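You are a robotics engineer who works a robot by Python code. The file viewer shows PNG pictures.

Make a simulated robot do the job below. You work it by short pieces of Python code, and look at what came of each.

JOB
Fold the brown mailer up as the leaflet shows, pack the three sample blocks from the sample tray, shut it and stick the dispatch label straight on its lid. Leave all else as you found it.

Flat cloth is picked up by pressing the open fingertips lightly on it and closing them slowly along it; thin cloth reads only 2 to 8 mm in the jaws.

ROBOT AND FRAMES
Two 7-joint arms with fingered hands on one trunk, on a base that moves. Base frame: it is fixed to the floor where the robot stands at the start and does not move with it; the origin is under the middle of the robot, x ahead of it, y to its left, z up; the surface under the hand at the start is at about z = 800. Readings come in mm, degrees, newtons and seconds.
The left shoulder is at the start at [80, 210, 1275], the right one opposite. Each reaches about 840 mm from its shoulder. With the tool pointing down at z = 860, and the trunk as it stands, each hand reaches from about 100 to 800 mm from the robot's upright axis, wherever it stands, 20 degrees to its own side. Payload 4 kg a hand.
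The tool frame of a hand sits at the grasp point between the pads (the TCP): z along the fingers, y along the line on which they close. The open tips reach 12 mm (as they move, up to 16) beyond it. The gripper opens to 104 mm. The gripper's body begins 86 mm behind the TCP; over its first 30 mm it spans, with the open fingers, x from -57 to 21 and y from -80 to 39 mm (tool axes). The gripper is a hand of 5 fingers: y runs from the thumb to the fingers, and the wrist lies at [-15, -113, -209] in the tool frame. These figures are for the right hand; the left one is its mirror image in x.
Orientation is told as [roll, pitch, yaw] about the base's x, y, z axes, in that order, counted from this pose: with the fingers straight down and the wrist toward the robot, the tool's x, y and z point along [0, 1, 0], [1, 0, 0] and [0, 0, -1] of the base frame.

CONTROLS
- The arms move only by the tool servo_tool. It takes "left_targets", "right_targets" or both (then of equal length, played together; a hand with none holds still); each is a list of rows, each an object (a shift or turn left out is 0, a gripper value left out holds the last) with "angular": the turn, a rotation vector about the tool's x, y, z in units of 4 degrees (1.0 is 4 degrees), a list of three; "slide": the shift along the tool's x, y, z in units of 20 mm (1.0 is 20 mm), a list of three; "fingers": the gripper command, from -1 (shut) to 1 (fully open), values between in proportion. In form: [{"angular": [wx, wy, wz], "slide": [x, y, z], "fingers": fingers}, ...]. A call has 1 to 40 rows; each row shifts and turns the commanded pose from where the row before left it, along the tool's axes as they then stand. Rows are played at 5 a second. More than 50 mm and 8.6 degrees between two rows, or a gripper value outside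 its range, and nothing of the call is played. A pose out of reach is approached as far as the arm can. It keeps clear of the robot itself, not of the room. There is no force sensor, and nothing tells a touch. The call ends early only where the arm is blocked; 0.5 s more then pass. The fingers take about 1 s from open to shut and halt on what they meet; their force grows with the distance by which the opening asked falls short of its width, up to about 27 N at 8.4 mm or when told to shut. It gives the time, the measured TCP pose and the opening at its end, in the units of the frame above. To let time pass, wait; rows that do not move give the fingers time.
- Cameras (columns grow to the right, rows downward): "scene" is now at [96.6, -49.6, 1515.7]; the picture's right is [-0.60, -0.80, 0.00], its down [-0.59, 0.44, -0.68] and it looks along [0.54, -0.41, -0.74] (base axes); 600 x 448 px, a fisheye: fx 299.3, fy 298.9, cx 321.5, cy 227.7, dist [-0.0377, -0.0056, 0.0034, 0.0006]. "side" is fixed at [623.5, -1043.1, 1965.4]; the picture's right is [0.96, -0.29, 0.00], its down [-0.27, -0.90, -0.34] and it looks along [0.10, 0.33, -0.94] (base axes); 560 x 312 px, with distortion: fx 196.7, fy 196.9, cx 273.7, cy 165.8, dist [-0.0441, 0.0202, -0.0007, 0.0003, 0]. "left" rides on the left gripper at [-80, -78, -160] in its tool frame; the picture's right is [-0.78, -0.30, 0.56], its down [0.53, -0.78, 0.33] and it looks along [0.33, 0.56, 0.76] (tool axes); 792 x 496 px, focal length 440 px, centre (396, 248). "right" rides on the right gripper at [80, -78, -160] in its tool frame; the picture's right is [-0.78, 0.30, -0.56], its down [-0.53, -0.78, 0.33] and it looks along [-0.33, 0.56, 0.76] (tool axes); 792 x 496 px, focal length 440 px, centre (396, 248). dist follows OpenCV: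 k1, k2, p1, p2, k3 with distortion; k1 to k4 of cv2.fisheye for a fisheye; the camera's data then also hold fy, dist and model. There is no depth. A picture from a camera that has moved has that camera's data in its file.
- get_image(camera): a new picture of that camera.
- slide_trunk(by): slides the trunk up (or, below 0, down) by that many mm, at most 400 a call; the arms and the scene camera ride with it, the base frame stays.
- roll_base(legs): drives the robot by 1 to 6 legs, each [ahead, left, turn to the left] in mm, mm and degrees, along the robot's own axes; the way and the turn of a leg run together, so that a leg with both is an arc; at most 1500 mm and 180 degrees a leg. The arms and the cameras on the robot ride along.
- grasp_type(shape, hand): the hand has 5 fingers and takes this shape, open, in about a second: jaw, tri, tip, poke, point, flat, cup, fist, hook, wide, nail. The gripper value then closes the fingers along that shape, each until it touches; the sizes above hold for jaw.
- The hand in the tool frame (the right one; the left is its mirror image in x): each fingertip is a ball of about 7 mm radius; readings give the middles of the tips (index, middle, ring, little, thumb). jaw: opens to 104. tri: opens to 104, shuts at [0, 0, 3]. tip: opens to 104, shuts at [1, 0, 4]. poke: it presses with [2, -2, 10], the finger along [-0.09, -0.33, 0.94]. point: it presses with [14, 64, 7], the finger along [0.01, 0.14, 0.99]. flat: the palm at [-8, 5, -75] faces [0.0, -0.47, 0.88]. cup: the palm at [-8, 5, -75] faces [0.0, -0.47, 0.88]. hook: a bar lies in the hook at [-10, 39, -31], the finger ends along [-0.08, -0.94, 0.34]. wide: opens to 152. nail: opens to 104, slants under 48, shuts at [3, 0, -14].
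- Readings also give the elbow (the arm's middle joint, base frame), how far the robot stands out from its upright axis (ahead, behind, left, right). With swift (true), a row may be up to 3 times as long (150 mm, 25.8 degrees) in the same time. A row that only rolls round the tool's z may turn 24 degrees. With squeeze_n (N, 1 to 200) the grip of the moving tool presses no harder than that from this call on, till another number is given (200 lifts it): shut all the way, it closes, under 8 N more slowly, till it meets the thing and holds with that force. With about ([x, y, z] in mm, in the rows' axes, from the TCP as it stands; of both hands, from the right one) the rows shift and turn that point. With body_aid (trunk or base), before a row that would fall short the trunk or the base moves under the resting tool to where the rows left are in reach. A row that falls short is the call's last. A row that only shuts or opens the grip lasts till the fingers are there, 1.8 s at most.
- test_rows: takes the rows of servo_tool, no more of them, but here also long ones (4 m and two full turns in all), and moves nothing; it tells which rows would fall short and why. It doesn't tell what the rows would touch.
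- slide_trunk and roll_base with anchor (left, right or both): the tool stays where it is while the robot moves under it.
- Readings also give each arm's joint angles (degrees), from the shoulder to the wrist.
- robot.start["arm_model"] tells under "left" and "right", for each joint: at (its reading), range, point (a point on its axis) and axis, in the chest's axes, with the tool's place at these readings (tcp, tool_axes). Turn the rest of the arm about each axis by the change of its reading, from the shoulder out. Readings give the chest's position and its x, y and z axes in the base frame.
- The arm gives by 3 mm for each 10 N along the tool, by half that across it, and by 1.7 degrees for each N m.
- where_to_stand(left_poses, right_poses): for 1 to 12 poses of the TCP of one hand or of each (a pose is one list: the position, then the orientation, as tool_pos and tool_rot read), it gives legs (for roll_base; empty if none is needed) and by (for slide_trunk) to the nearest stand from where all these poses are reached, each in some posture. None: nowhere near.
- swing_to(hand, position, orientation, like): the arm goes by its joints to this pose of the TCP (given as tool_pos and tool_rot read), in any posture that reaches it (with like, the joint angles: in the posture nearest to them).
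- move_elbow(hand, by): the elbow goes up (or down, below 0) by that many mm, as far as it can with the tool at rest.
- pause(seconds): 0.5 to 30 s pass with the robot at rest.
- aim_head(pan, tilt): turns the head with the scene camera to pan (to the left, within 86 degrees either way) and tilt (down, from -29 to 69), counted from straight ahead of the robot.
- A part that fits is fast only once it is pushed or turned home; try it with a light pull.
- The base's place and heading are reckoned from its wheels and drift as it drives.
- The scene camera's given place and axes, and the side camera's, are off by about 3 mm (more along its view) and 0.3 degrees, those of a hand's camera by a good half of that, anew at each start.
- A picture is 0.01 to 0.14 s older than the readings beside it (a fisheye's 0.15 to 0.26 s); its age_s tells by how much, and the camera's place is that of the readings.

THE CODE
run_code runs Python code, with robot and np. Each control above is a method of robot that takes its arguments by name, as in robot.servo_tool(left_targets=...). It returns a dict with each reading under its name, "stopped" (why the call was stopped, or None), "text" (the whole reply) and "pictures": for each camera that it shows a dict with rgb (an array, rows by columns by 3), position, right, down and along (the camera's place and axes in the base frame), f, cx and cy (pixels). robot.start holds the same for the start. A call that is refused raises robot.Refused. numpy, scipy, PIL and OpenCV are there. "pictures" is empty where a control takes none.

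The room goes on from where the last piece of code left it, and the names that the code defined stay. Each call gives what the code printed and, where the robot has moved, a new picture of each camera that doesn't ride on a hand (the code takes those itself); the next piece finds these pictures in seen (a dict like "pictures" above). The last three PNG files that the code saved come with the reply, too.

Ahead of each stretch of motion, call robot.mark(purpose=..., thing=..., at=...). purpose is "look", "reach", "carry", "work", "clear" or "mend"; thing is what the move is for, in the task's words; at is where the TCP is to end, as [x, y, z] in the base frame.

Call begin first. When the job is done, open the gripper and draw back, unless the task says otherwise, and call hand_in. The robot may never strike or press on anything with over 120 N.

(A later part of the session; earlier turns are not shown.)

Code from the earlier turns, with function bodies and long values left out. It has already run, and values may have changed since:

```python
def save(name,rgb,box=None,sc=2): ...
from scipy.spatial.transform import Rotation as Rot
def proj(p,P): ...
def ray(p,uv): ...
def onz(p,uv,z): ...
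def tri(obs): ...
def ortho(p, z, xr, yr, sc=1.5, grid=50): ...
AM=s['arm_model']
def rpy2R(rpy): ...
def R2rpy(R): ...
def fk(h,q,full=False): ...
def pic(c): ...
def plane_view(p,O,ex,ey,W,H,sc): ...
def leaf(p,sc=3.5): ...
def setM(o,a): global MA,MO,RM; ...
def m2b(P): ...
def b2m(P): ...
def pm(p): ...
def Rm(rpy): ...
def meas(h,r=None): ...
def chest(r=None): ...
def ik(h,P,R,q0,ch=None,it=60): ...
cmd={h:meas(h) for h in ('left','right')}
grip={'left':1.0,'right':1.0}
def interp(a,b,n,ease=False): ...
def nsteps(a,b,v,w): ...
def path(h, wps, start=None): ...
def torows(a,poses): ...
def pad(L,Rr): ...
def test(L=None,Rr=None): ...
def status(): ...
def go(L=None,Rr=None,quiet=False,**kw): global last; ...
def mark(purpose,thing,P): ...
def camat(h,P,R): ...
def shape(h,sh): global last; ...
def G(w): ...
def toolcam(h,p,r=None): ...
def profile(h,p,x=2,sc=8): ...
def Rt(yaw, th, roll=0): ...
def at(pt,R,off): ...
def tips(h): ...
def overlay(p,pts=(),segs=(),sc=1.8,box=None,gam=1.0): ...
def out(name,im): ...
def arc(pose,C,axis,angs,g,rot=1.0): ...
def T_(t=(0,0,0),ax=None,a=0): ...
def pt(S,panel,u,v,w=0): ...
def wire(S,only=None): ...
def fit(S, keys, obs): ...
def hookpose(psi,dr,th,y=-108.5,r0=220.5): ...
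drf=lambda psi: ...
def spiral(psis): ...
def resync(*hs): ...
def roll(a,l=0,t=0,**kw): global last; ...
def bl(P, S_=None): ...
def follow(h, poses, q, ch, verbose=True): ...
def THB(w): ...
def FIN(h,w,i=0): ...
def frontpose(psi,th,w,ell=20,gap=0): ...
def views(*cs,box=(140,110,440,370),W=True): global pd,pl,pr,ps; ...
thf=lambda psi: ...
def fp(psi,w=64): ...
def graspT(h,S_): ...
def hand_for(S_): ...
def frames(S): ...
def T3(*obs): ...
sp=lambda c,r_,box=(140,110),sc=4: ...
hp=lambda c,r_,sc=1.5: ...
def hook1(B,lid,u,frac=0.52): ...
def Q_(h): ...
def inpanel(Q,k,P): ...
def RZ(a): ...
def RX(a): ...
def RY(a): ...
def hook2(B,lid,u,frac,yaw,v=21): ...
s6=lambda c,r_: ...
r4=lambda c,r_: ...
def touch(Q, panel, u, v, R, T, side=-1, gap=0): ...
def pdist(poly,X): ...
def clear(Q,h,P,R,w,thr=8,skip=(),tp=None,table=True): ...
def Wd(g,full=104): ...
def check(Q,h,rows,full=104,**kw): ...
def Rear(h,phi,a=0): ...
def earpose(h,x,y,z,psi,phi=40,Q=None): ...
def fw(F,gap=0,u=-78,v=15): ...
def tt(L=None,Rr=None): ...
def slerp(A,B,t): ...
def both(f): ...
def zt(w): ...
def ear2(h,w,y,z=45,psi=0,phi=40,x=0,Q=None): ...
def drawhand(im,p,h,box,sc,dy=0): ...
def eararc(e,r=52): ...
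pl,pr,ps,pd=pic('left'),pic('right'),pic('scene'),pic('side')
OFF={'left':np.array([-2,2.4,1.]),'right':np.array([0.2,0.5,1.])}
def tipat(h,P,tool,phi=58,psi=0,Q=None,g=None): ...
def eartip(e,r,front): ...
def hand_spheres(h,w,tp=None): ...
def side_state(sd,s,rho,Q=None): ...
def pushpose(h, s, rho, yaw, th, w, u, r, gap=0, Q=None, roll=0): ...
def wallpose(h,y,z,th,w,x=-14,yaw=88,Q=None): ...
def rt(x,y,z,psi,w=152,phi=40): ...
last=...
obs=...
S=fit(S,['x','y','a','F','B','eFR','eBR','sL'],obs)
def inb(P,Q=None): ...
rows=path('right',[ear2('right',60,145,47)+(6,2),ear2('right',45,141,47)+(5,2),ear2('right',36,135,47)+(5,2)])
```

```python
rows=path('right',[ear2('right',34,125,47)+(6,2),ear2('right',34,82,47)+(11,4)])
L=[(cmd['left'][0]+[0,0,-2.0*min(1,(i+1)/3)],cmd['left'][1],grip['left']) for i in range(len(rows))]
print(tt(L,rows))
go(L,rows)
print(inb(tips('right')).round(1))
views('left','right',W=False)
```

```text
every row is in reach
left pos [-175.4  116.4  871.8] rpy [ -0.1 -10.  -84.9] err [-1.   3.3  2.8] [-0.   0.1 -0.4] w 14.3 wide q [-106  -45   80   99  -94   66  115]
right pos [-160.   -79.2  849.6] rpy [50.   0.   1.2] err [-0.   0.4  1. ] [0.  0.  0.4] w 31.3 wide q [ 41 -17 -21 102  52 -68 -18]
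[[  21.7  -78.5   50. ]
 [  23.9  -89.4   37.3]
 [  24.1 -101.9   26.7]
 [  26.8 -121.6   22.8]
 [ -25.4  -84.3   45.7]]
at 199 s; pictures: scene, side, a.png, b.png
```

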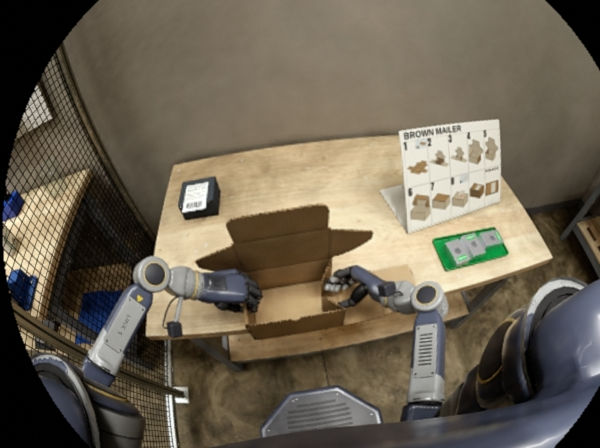

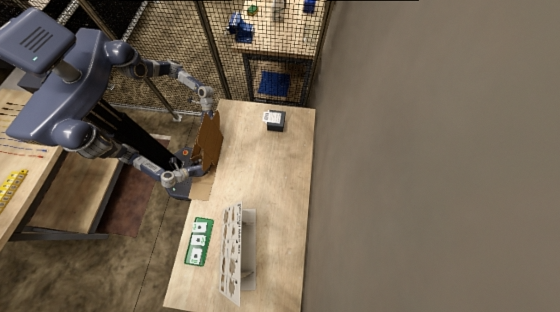

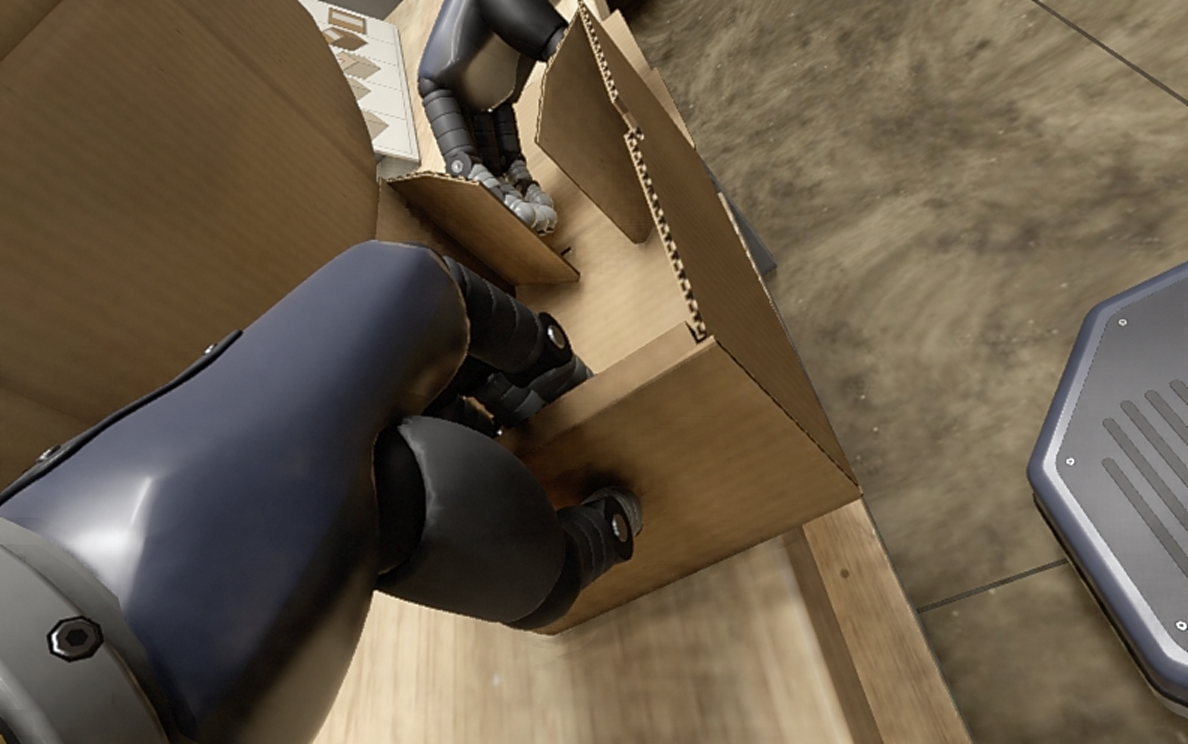

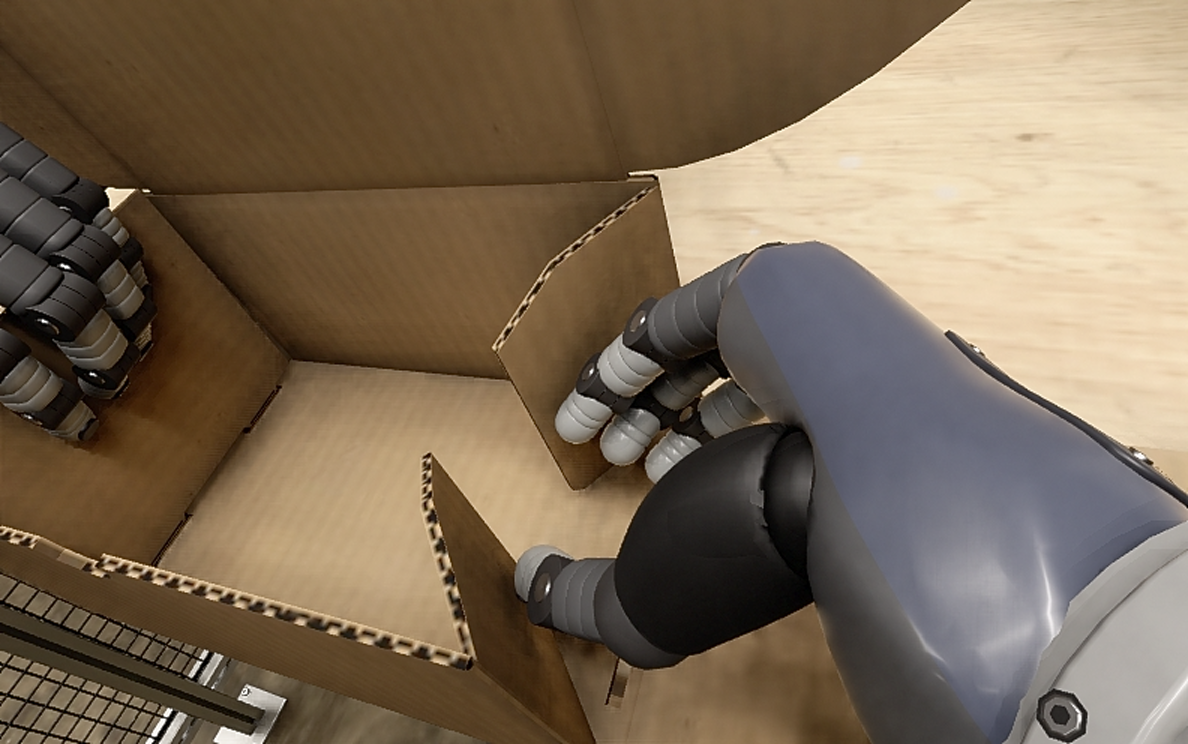

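```python
obs=[(pr,'base',(65,100),hp(290,358)),(pr,'B',(102.5,-105),hp(656,177)),(pr,'F',(-102.5,-105),hp(470,664)),(pr,'eFR',(-85,-62.5),hp(428,454)),(pr,'eBR',(85,-62.5),hp(496,349)),(pr,'eBR',(5,-61.5),hp(577,488)),
(pl,'sL',(-68.3,104),hp(712,337)),(pl,'sL',(-68.3,0),hp(861,495)),(pl,'F',(-102.5,-105),hp(584,3)),(pl,'B',(102.5,-105),hp(381,179)),(pl,'eBR',(85,-62.5),hp(475,182)),(pl,'eBR',(5,-61.5),hp(579,278)),(pl,'eFR',(-85,-62.5),hp(537,142)),(pl,'eFR',(-5,-61.5),hp(641,243))]
S=fit(S,['x','y','a','F','B','eFR','eBR','sL'],obs)
print(OFF)
Sp=dict(S); Sp.update(eFR=86,eBR=86)
stg=[(0,0,-6,63,130,-48,148),(6,8,-7,63,126,-46.5,148),(16,16,-12,63,118,-42,147),(27,22,-24,62,108,-38,146),(39,24,-40,60,97,-32,145),(52,25,-56,56,85,-26,145),(66,25,-72,51,74,-22,145),(78,25,-84,46,65,-21,145),(86,22,-90,43,58,-21,146)]
P,R,g,Q=pushpose('right',*stg[0],gap=9,Q=Sp); print('app',P.round(),R2rpy(R).round(),clear(Q,'right',P,R,Wd(g,152),thr=15))
for s_ in stg:
    P,R,g,Q=pushpose('right',*s_,Q=Sp); print(s_,P.round(),clear(Q,'right',P,R,Wd(g,152),thr=10))
```

```text
{'x': -159.3, 'y': 10.0, 'a': 1.9, 'F': 90.4, 'B': 89.4, 'eFR': 131.8, 'eBR': 125.0, 'sL': 91.7} res [ 7.1  4.1  1.3  3.2  2.7  3.8  0.7  3.3  2.7  1.2 -0.5  3.  -0.2  0.1
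  4.9  5.  -3.4  2.4 -2.7  6.3  0.   4.2  0.8  2.9 -1.4  4.5 -2.   5.8]
{'left': array([-2. ,  2.4,  1. ]), 'right': array([0.2, 0.5, 1. ])}
app [-225. -258.  703.] [  0. -63.   8.] {'rR': ('ring', 10), 'table': ('middle', 2)}
(0, 0, -6, 63, 130, -48, 148) [-225. -258.  712.] {'rR': ('ring', 2), 'table': ('middle', 2)}
(6, 8, -7, 63, 126, -46.5, 148) [-224. -261.  738.] {'rR': ('index', 2), 'table': ('middle', 0)}
(16, 16, -12, 63, 118, -42, 147) [-219. -260.  776.] {'rR': ('index', 2)}
(27, 22, -24, 62, 108, -38, 146) [-214. -250.  817.] {'rR': ('index', 2)}
(39, 24, -40, 60, 97, -32, 145) [-203. -233.  852.] {'rR': ('index', 1)}
(52, 25, -56, 56, 85, -26, 145) [-190. -211.  881.] {'rR': ('index', 1)}
(66, 25, -72, 51, 74, -22, 145) [-179. -182.  905.] {'rR': ('index', 1)}
(78, 25, -84, 46, 65, -21, 145) [-172. -152.  919.] {'rR': ('index', 1)}
(86, 22, -90, 43, 58, -21, 146) [-170. -131.  926.] {'rR': ('index', 1)}
at 199 s; pictures: none, as the robot has not moved
```

```python
S2=fit(S,['x','y','a','F','B','eFR','eBR','sL','z','q','p'],obs)
S3=fit(S,['x','y','a','F','B','eFR','eBR','sL','z'],obs)
out('a.png',overlay(pl,segs=wire(S2),sc=1.5,gam=.8)); out('b.png',overlay(pr,segs=wire(S2),sc=1.5,gam=.8))
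out('c.png',overlay(pd,segs=wire(S2),sc=7,box=(150,90,290,230)))
```

```text
{'x': -160.1, 'y': 9.9, 'a': 1.6, 'F': 91.6, 'B': 90.0, 'eFR': 132.2, 'eBR': 125.5, 'sL': 88.9, 'z': 806.1, 'q': 0.6, 'p': 0.5} res [ 2.9 -0.2  1.3  0.7  1.8  2.1 -1.2  1.2 -0.8  1.1 -2.9  1.8 -0.3  0.1
  2.7  1.9 -5.7 -1.2 -3.6 -0.3 -0.6 -1.2 -0.5  0.3 -3.3  1.4 -2.2  3.3]
{'x': -160.4, 'y': 8.9, 'a': 1.7, 'F': 91.2, 'B': 90.2, 'eFR': 132.2, 'eBR': 125.9, 'sL': 89.7, 'z': 805.2} res [ 5.4  2.3  1.2  1.   0.4  1.3 -1.5  1.  -0.7  0.9 -1.8  2.2 -0.7  0.3
  3.5  0.8 -6.4 -2.1 -3.4  0.4 -0.5  0.1 -0.3  0.5 -3.5  0.9 -2.4  2.3]
at 199 s; pictures: a.png, b.png, c.png
```

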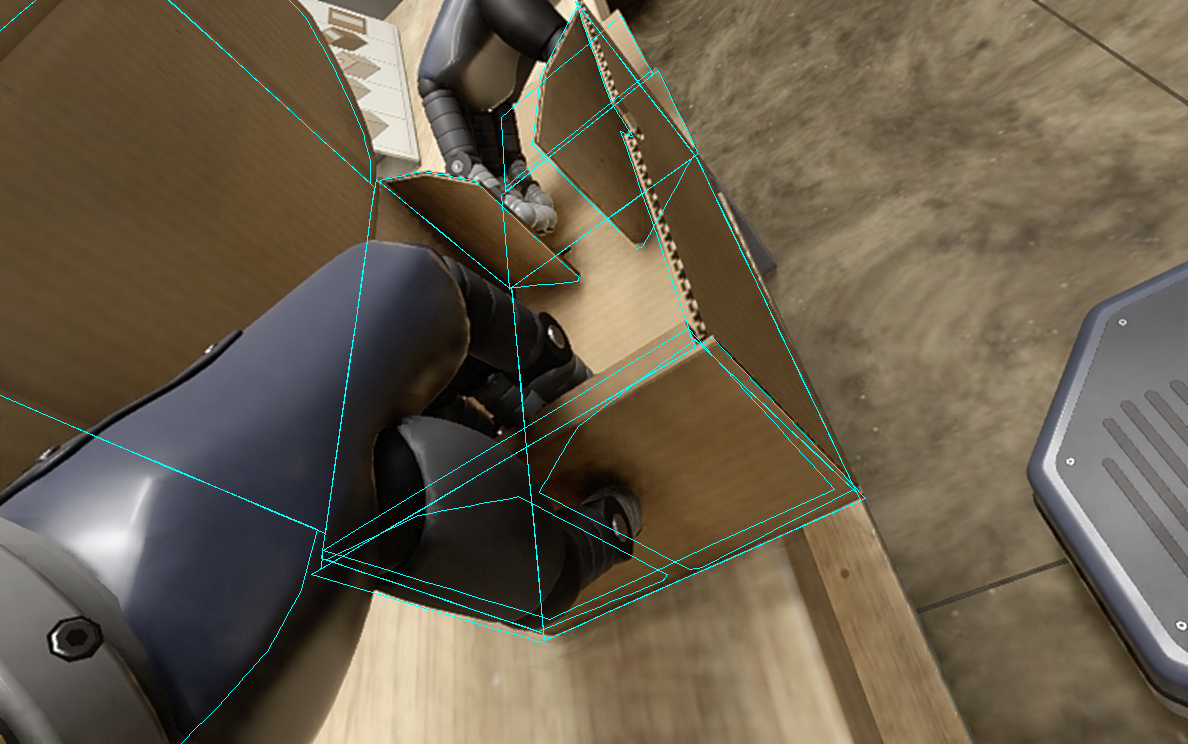

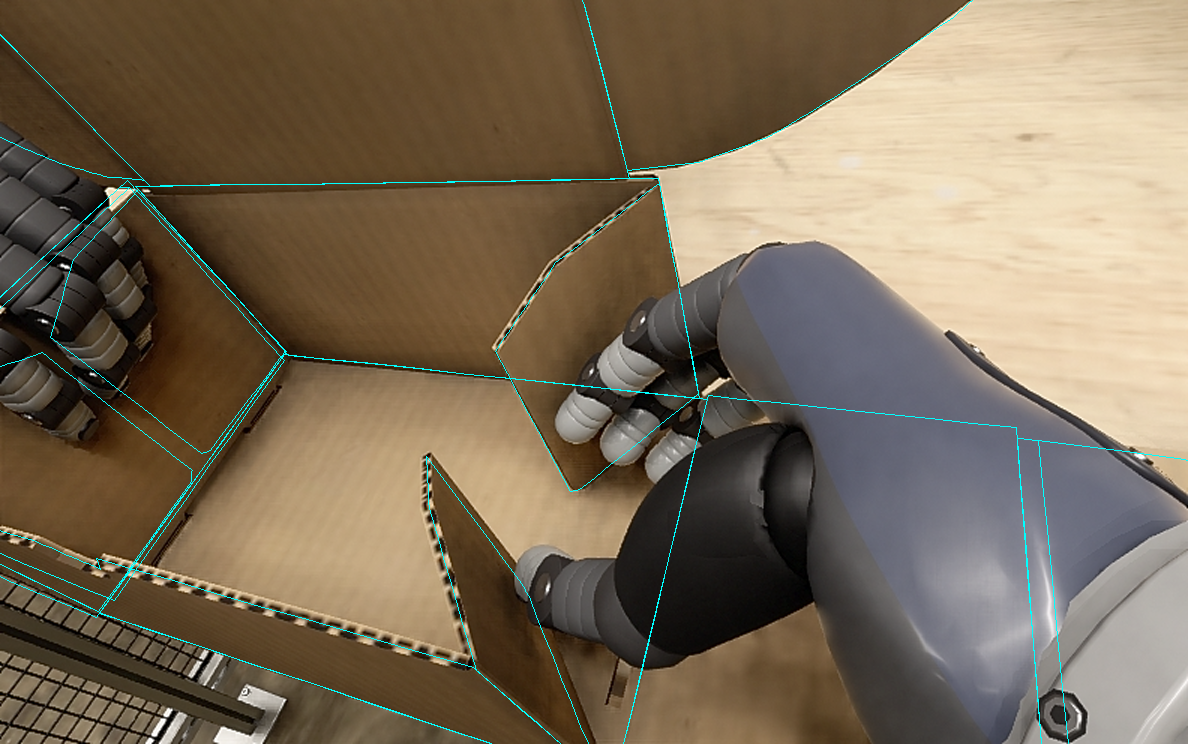

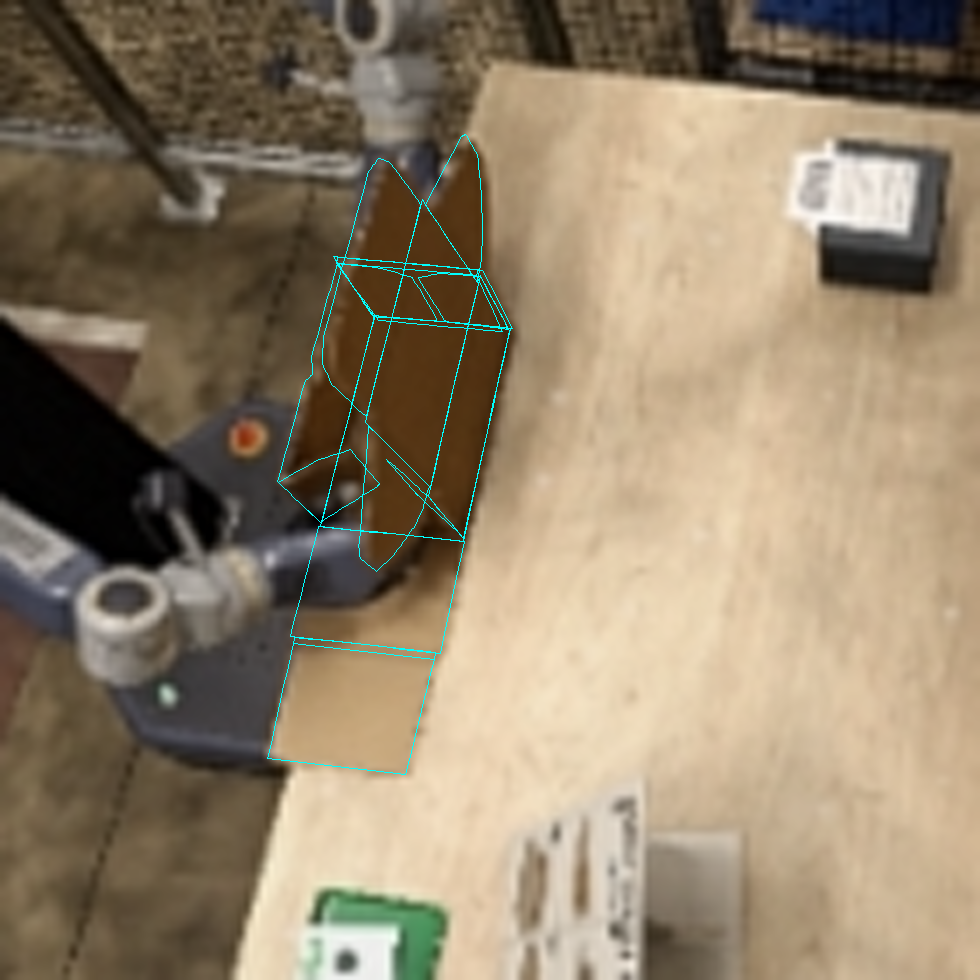

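```python
S.update({k:S3[k] for k in ('x','y','a','F','B','sL')}); S['z']=803
Sp=dict(S); Sp.update(eFR=86,eBR=86)
stg=[(0,0,-1,63,130,-50,148),(6,8,-3,63,126,-49,148),(16,16,-10,63,118,-44,147),(27,22,-24,62,108,-38,146),(39,24,-40,60,97,-32,145),(52,25,-56,56,85,-26,145),(66,25,-72,51,74,-22,145),(78,25,-84,46,65,-21,145),(86,22,-90,43,58,-21,146)]
Pa,Ra,ga,_=pushpose('right',*stg[0],gap=9,Q=Sp); print(Pa)
A=ear2('right',34,150,55,Q=S)
rowsA=path('right',[A+(18,)])
rowsB=path('right',[([-215,-215,872],slerp(A[1],Ra,0.5),80/76-1,30),([-272,-255,800],slerp(A[1],Ra,0.92),ga,30),(Pa+[-42,0,8],Ra,ga,30)],start=A)
rows=rowsA+rowsB
check(Sp,'right',rows[3:],full=152,thr=12)
print(len(rows)); test(None,rows)
_=follow('right',[r[:2] for r in rows[3::3]]+[(Pa,Ra)]+[pushpose('right',*s_,Q=Sp)[:2] for s_ in stg],Q_('right'),chest())
print(np.array(AM['right']['range']))
```

```text
[-229.95457801 -256.21424223  706.99771236]
17
every row is in reach
right fingertips at the last pose, as now bent (base frame): [[177.0, -606.0, 732.0], [171.0, -623.0, 734.0], [163.0, -636.0, 735.0], [148.0, -647.0, 744.0], [154.0, -604.0, 691.0]]
r [-156. -145.  858.] [ 45 -10 -13  99  56 -80 -21] miss 0.0 elbow [-520. -162.  962.] wrist [-264. -318.  981.]
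r [-191. -187.  866.] [ 51 -26  -3 109  65 -74 -50] miss 0.1 elbow [-563.  -94.  993.] wrist [-359. -314.  979.]
r [-226. -223.  858.] [ 56 -35   6 105  86 -74 -87] miss 0.1 elbow [-572.  -50. 1021.] wrist [-437. -305.  935.]
r [-261. -247.  814.] [  60  -33   13   84  104  -85 -120] miss 0.3 elbow [-552.  -50. 1013.] wrist [-493. -293.  845.]
r [-272. -256.  743.] [  59  -20   19   53  107  -97 -144] miss 0.1 elbow [-524. -100.  980.] wrist [-509. -285.  743.]
r [-230. -256.  707.] [  60  -11   13   36  109  -95 -155] miss 0.1 elbow [-501. -140.  964.] wrist [-467. -282.  701.]
r [-230. -256.  716.] [  60  -13   11   40  110  -94 -153] miss 0.0 elbow [-507. -131.  967.] wrist [-467. -282.  710.]
r [-229. -260.  740.] [  60  -16   11   49  110  -92 -147] miss 0.1 elbow [-515. -118.  972.] wrist [-465. -295.  734.]
r [-224. -259.  777.] [  57  -18   12   61  107  -93 -137] miss 0.1 elbow [-524. -113.  975.] wrist [-454. -322.  771.]
r [-216. -251.  818.] [  52  -15   14   70  100  -98 -124] miss 0.0 elbow [-522. -129.  970.] wrist [-424. -368.  816.]
r [-205. -234.  853.] [  47   -9   14   75   94 -105 -113] miss 0.0 elbow [-509. -156.  962.] wrist [-373. -403.  859.]
r [-192. -212.  882.] [  43   -2   10   78   89 -110 -103] miss 0.0 elbow [-486. -185.  956.] wrist [-306. -420.  905.]
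r [-181. -182.  906.] [  37    6    5   79   85 -115  -96] miss 0.0 elbow [-458. -213.  954.] wrist [-232. -411.  950.]
r [-174. -153.  920.] [  40   12  -11   80   85 -115  -92] miss 0.1 elbow [-438. -237.  957.] wrist [-176. -382.  984.]
r [-171. -132.  927.] [  37   14  -14   80   84 -115  -90] miss 0.0 elbow [-425. -244.  959.] wrist [-150. -357. 1002.]
[[-107.  107.]
 [ -66.  124.]
 [-147.  147.]
 [   2.  147.]
 [-164.  164.]
 [-115.  115.]
 [-172.  172.]]
at 199 s; pictures: scene, side
```

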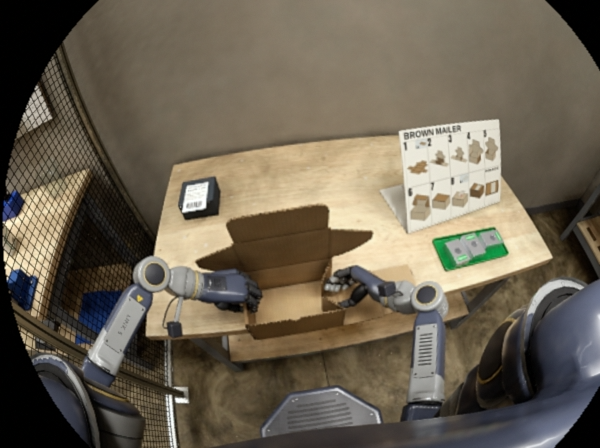

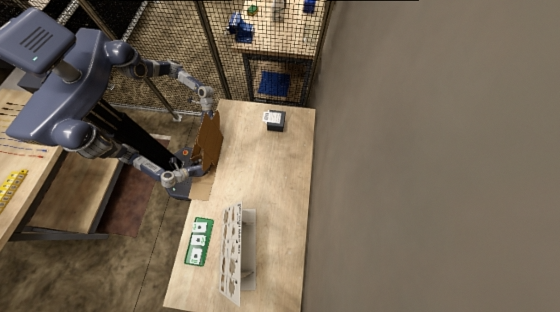

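```python
ro=[(30,42,56),(50,38,54),(70,33,50),(90,28,46),(112,22,44),(135,15,42)]
full=[r for r in rows[2::3]]+[rows[-1],(Pa,Ra,ga)]+[pushpose('right',*s_,Q=Sp)[:3] for s_ in stg]+[pushpose('right',90,rho,-88,th,w,-20,146,Q=Sp)[:3] for rho,th,w in ro]+[wallpose('right',96,78,12,36),wallpose('right',105,70,10,4)]
print(len(full)); test(None,full)
for rho,th,w in ro:
    P,R,g,Q=pushpose('right',90,rho,-88,th,w,-20,146,Q=Sp); print(rho,P.round(),clear(Q,'right',P,R,w,thr=14))
```

```text
24
every row is in reach
right fingertips at the last pose, as now bent (base frame): [[323.0, -482.0, 872.0], [339.0, -487.0, 872.0], [353.0, -494.0, 875.0], [367.0, -500.0, 888.0], [309.0, -526.0, 864.0]]
30 [-172. -116.  926.] {'rR': ('index', 1)}
50 [-172. -105.  923.] {'rR': ('index', 0)}
70 [-172.  -95.  917.] {'eFR': ('thumb', 13), 'sR': ('thumb', 13), 'rR': ('index', 0)}
90 [-173.  -88.  908.] {'eFR': ('thumb', 6), 'sR': ('thumb', 6), 'tR': ('thumb', 12), 'rR': ('index', 0)}
112 [-173.  -87.  896.] {'eFR': ('thumb', 5), 'sR': ('thumb', 6), 'rR': ('middle', -1)}
135 [-173.  -91.  885.] {'eFR': ('thumb', 10), 'sR': ('thumb', 10), 'rR': ('middle', 0)}
at 199 s; pictures: scene, side
```

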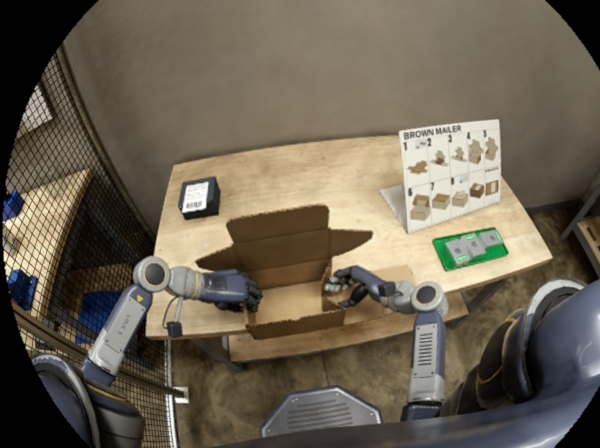

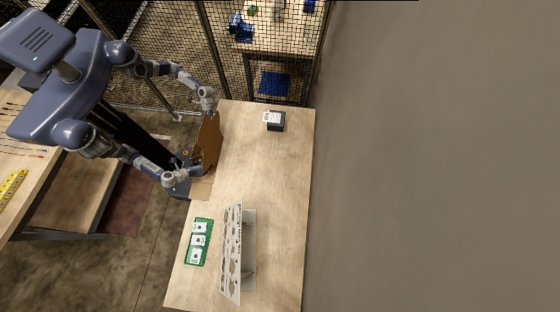

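```python
mark('reach','right side panel of the mailer',Pa)
go(None,rows)
print(tips('right').round(1))
views('left','right','scene',box=(160,160,460,420))
```

```text
left pos [-176.6  116.9  871.6] rpy [ -0.1 -10.  -84.9] err [-2.2  3.7  2.6] [-0.   0.1 -0.4] w 14.6 wide q [-106  -45   80   99  -94   66  115]
right pos [-272.1 -256.4  714.3] rpy [  0.7 -63.3   2.2] err [-0.1 -0.2 -0.7] [ 0.3 -0.3  0.1] w 129.3 wide q [  65  -13   23   38   97 -104 -152]
[[-245.  -248.8  781.3]
 [-243.  -266.1  781.1]
 [-245.3 -282.7  781.2]
 [-262.9 -299.4  786.2]
 [-309.8 -258.5  653.3]]
at 203 s; pictures: scene, side, a.png, b.png, c.png
```

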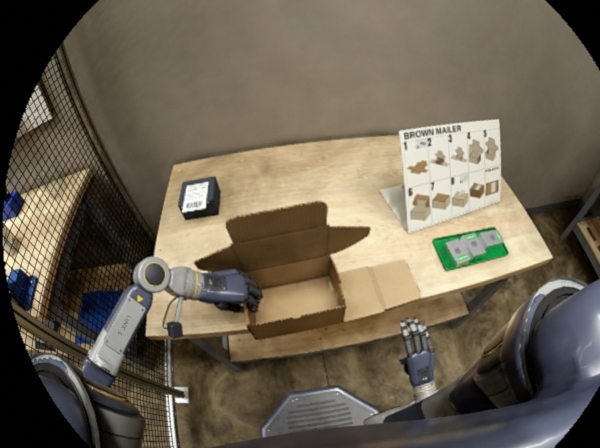

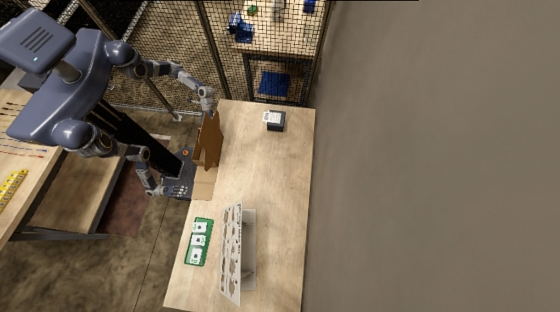

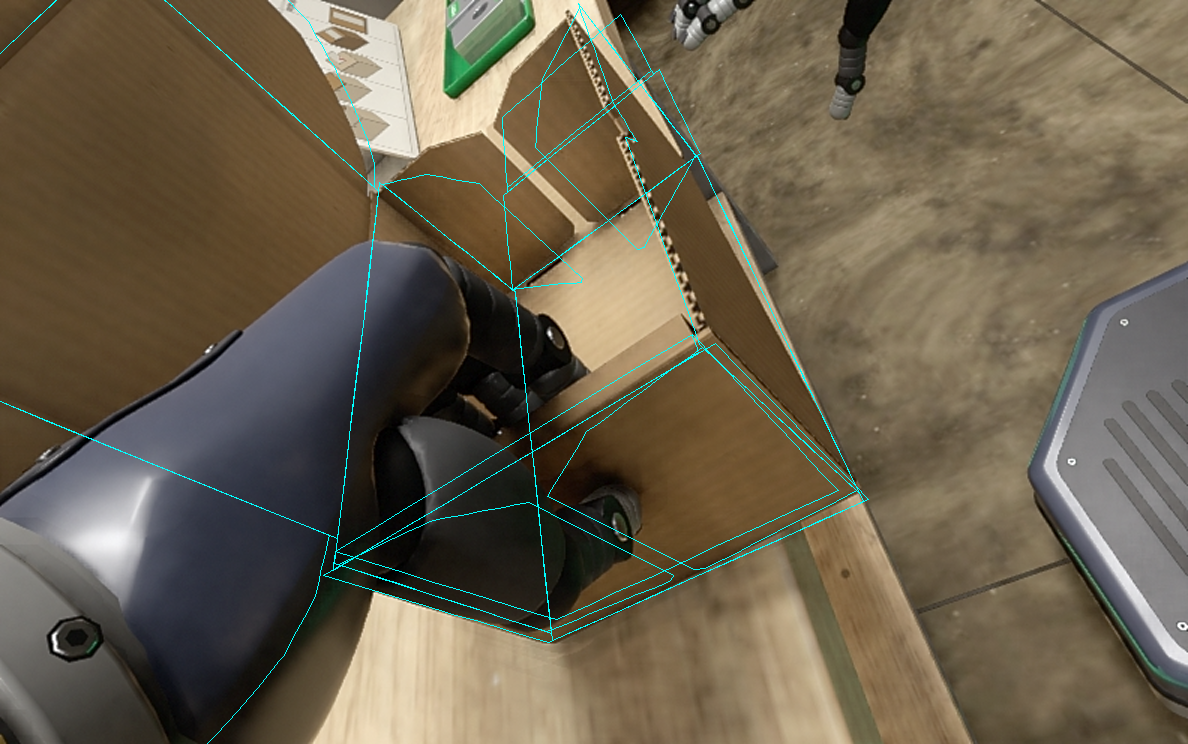

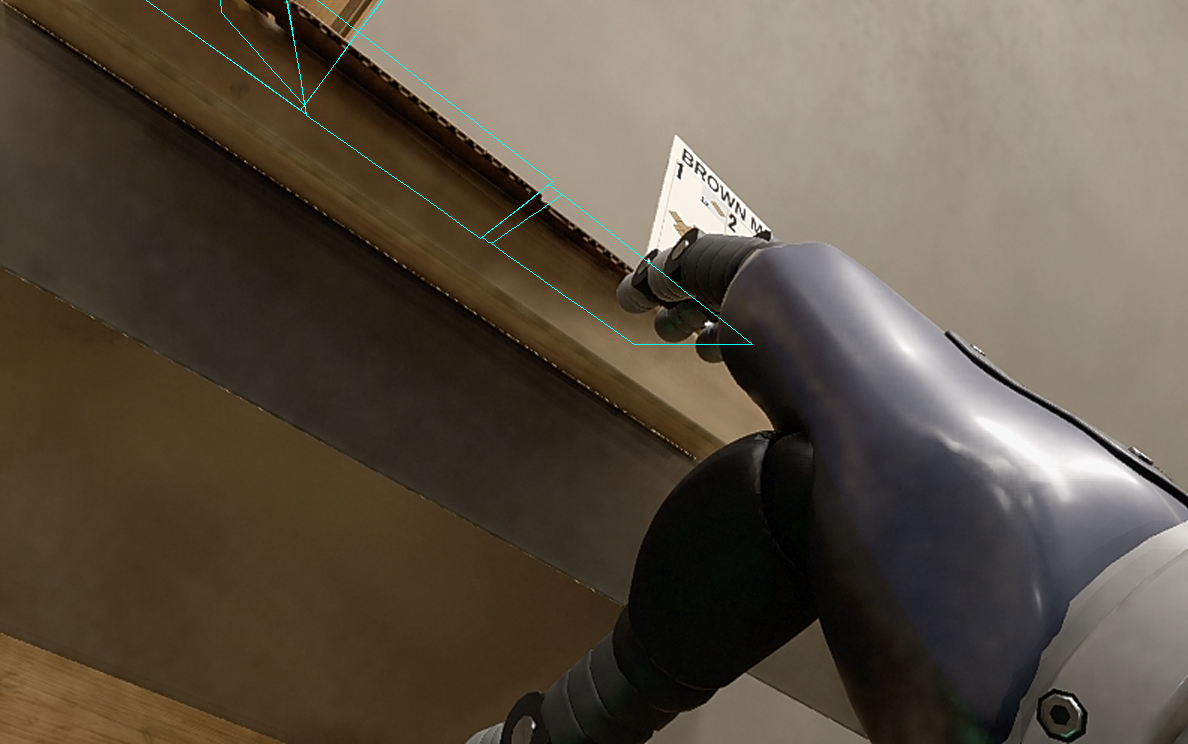

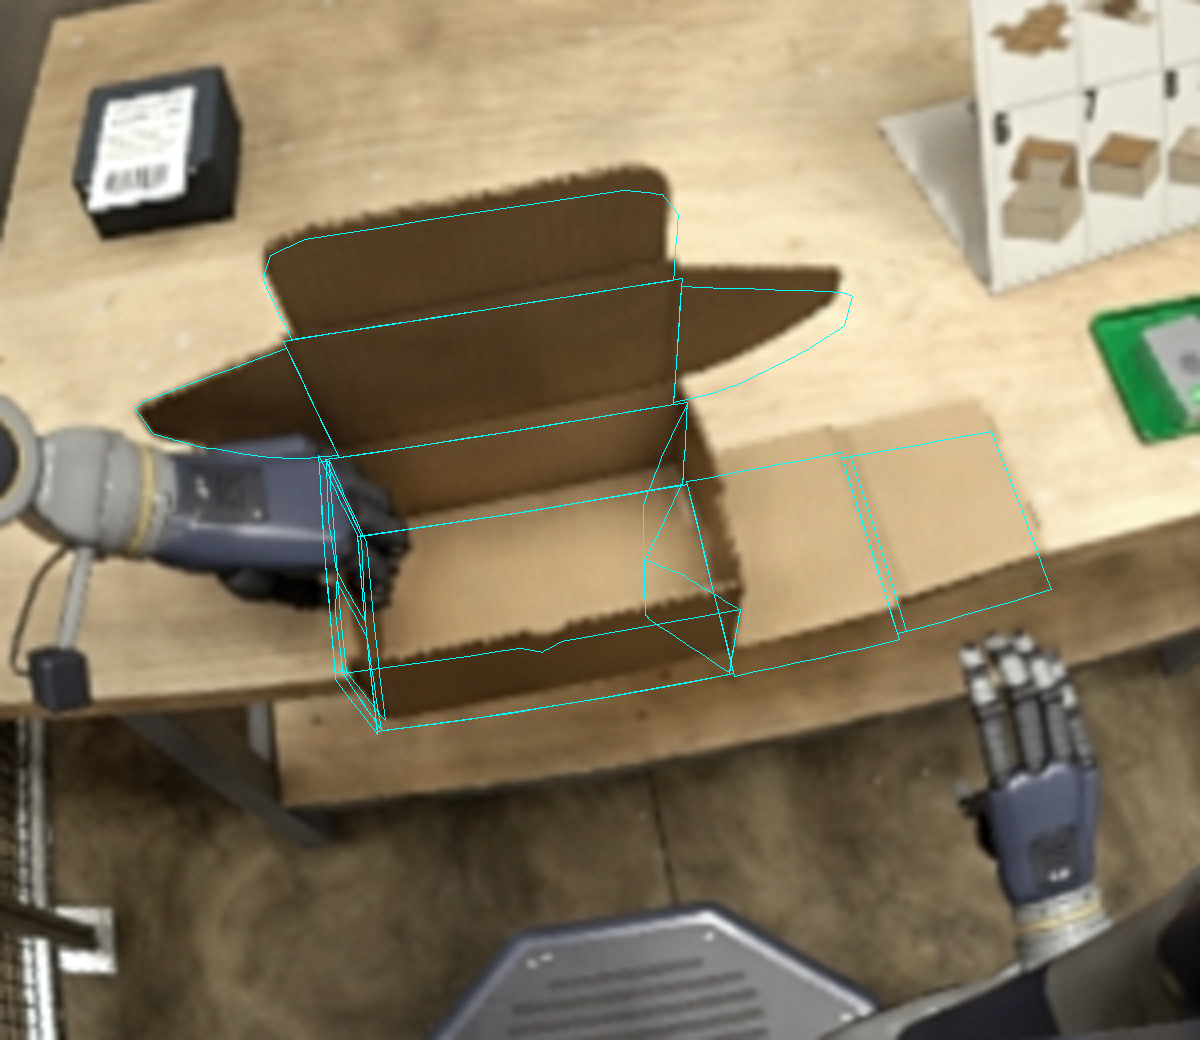

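```python
obs=[(pl,'sL',(-68.3,104),hp(710,332)),(pl,'sL',(-68.3,0),hp(858,490)),(pl,'F',(-102.5,-105),hp(569,13)),(pl,'B',(102.5,-105),hp(375,190)),(pl,'eBR',(85,-62.5),hp(482,131)),(pl,'eBR',(5,-61.5),hp(577,231)),(pl,'eFR',(-85,-62.5),hp(495,125)),(pl,'eFR',(-5,-61.5),hp(590,221)),(pr,'sR',(-68.3,-104),hp(535,197))]
S.update(eFR=86,eBR=86)
S2=fit(S,['x','y','a','F','B','eFR','eBR','sL','z','sR'],obs)
S=fit(S,['x','y','a','F','B','eFR','eBR','sL'],obs)
print(pt(S,'rR',-63,-38), inb(tips('left')).round(1))
P0,R0=cmd['left']; piv=bl([0,105,70],S)
def turnL(d,dx=0,dz=0,dth=0): 
    return piv+RZ(d)@(P0-piv)+[dx,0,dz],RZ(d)@R0@Rot.from_euler('x',-dth,degrees=True).as_matrix(),grip['left']
for d in (-3,-5,-6): print(d,tt([turnL(d/2),turnL(d)],None))
```

```text
{'x': -156.1, 'y': 9.4, 'a': 3.6, 'F': 89.9, 'B': 91.7, 'eFR': 85.1, 'eBR': 80.7, 'sL': 90.6, 'z': 802.8, 'sR': -2.4} res [-1.3  0.6  4.   3.2 -1.  -1.3 -1.4  0.7  1.7  0.1 -0.4 -0.7 -1.9 -0.4
  0.2  0.4  3.8  2.7]
{'x': -155.4, 'y': 9.8, 'a': 4.1, 'F': 89.2, 'B': 92.8, 'eFR': 85.3, 'eBR': 78.3, 'sL': 90.4} res [-1.   0.4  4.   2.5 -1.4 -1.4 -1.2  0.9  2.   0.2 -1.9  0.  -3.3 -0.6
 -1.8  1.   7.2 -2.6]
[-199.88729867 -250.05307543  803.        ] [[-19.6  97.1  67.3]
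 [ -1.9  96.6  69.7]
 [ 14.1  95.6  71. ]
 [ 28.5  96.4  84. ]
 [-13.6 114.5  66. ]]
-3 every row is in reach
-5 every row is in reach
-6 every row is in reach
at 203 s; pictures: scene, side
```

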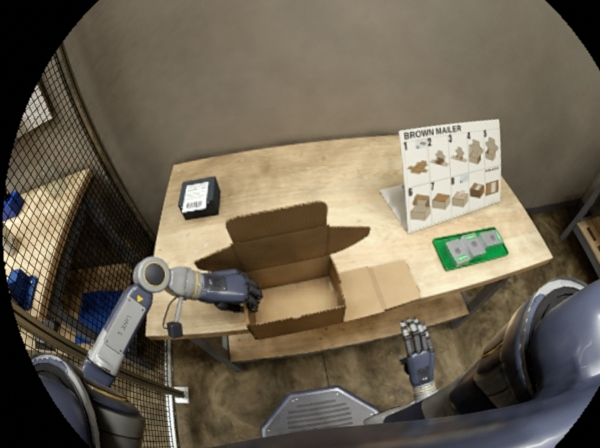

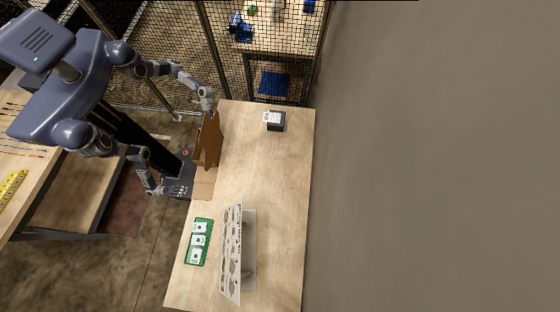

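```python
L=[turnL(-4.5*t) for t in (1/3,2/3,1)]
mark('work','mailer',L[-1][0])
go(L,None)
S['a']-=4.5; c=piv[:2]+(RZ(-4.5)@(np.array([S['x'],S['y'],0])-piv))[:2]; S['x'],S['y']=float(c[0]),float(c[1])
views('left','right','scene',box=(160,160,460,420))
```

```text
left pos [-176.9  117.8  871.1] rpy [  0.3  -9.9 -89. ] err [-2.5  3.8  2.1] [ -7.7  -7.7 -84.2] w 14.3 wide q [-107  -33   92   98 -102   80  110]
right pos [-272.1 -254.5  714.9] rpy [  1.  -63.    1.9] err [-0.1  1.8 -0.1] [ 72.5  -4.5 -44.8] w 129.3 wide q [  65  -13   23   39   97 -103 -152]
at 205 s; pictures: scene, side, a.png, b.png, c.png
```

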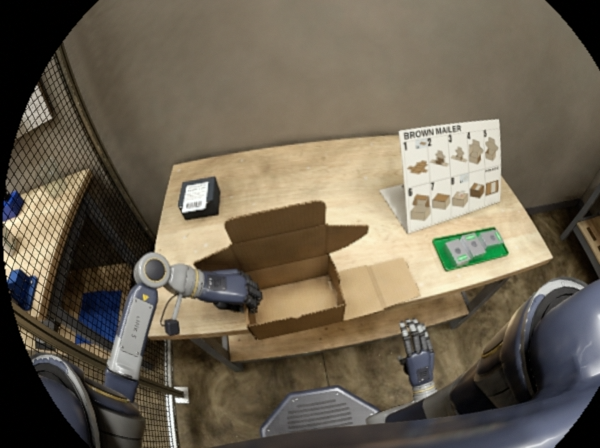

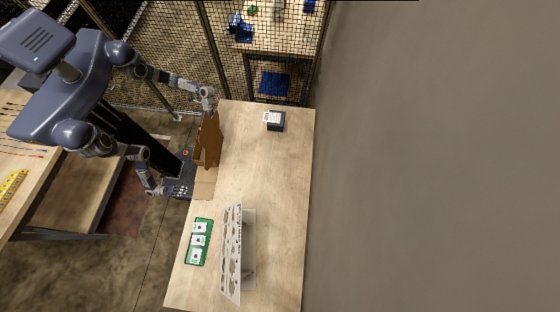

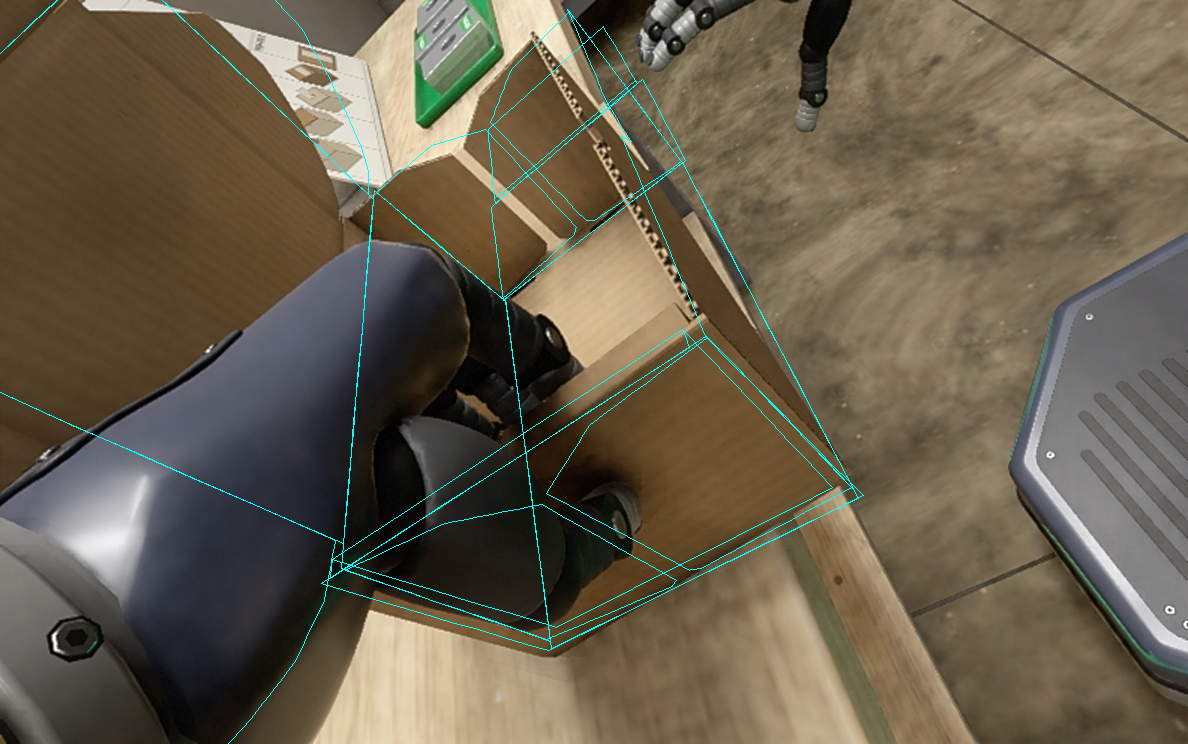

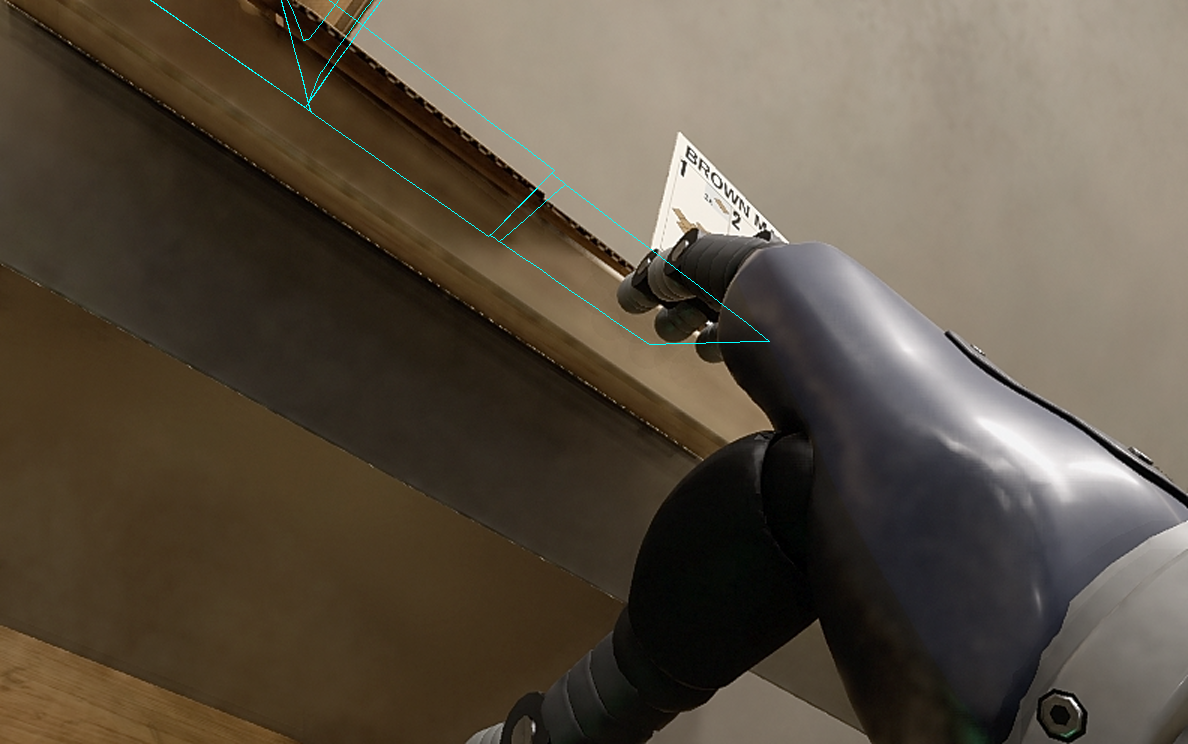

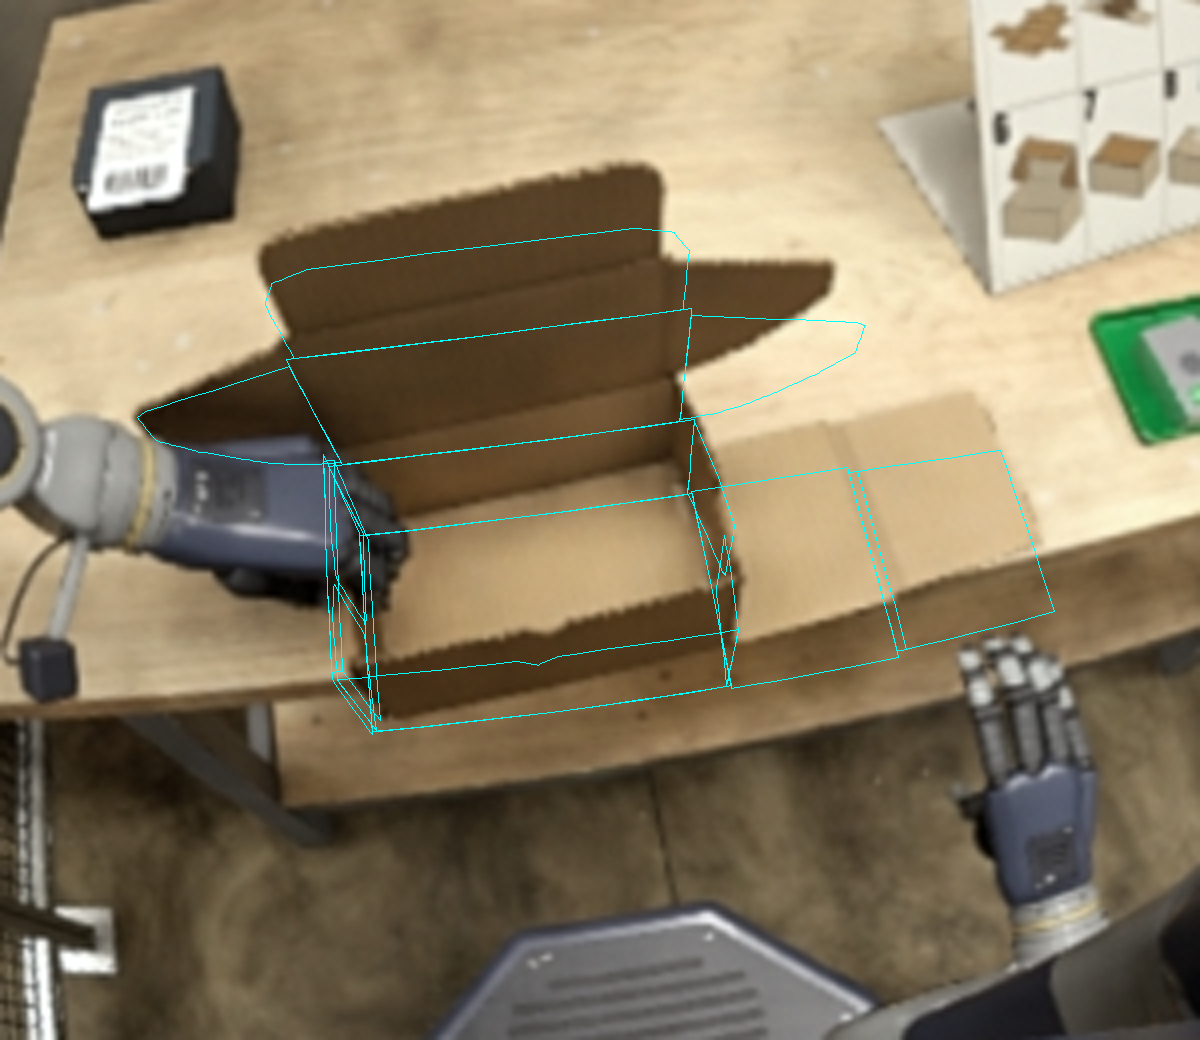

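```python
Rl0=R0.copy(); Pl0=P0.copy()
R0=np.array([[0,1,0],[1,0,0],[0,0,-1.]]).T
status()
print(last['left_fingertips'])
obs=[(pl,'sL',(-68.3,104),hp(702,316)),(pl,'sL',(-68.3,0),hp(853,474)),(pl,'F',(-102.5,-105),hp(534,35)),(pl,'B',(102.5,-105),hp(346,216)),(pl,'eBR',(85,-62.5),hp(453,152)),(pl,'eBR',(5,-61.5),hp(547,250)),(pl,'eFR',(-85,-62.5),hp(465,146)),(pl,'eFR',(-5,-61.5),hp(561,240)),(pr,'sR',(-68.3,-104),hp(540,193)),(pl,'sL',(68.3,0),hp(550,655))]
S2=fit(S,['x','y','a','F','B','eFR','eBR','z','sR','p','q'],obs[:-1])
S3=fit(S,['x','y','a','F','B','eFR','eBR','sL'],obs[:-1])
print(inb(tips('left'),S2).round(1))
out('a.png',overlay(pl,segs=wire(S2),sc=1.5,gam=.7)); out('b.png',overlay(pl,sc=3,box=(230,150,620,480),gam=.6))
```

```text
left pos [-176.9  117.8  871.1] rpy [  0.3  -9.9 -89. ] err [-2.5  3.8  2.1] [ 0.1 -0.3  0.1] w 14.3 wide q [-107  -33   92   98 -102   80  110]
right pos [-272.1 -254.5  714.9] rpy [  1.  -63.    1.9] err [-0.1  1.8 -0.1] [0.5 0.  0.1] w 129.3 wide q [  65  -13   23   39   97 -103 -152]
[[-5.1, 12.2, 3.2], [11.2, 12.0, 0.2], [26.9, 11.7, -2.1], [41.1, 12.2, -12.6], [0.2, -6.9, -0.3]]
{'x': -154.1, 'y': 10.9, 'a': 5.0, 'F': 89.4, 'B': 92.4, 'eFR': 84.1, 'eBR': 75.9, 'z': 804.3, 'sR': 0.3, 'p': 0.7, 'q': 0.2} res [-0.4 -1.5  1.6  4.  -0.2 -0.6  0.1  1.   1.   0.5 -0.3 -1.  -2.  -0.1
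  0.3  0.2  2.4  1.6]
{'x': -154.5, 'y': 10.2, 'a': 5.1, 'F': 88.8, 'B': 92.8, 'eFR': 84.2, 'eBR': 73.6, 'sL': 90.1} res [-0.7  0.4  2.6  2.5 -0.1 -0.7  1.8  2.7  1.1  1.  -0.3 -1.5 -1.7  0.
  0.5 -0.   3.1  3.2]
[[-18.5  96.5  65.7]
 [ -2.2  96.1  68.5]
 [ 13.5  95.7  70.6]
 [ 27.8  96.1  80.9]
 [-11.9 115.5  65.7]]
at 205 s; pictures: a.png, b.png
```

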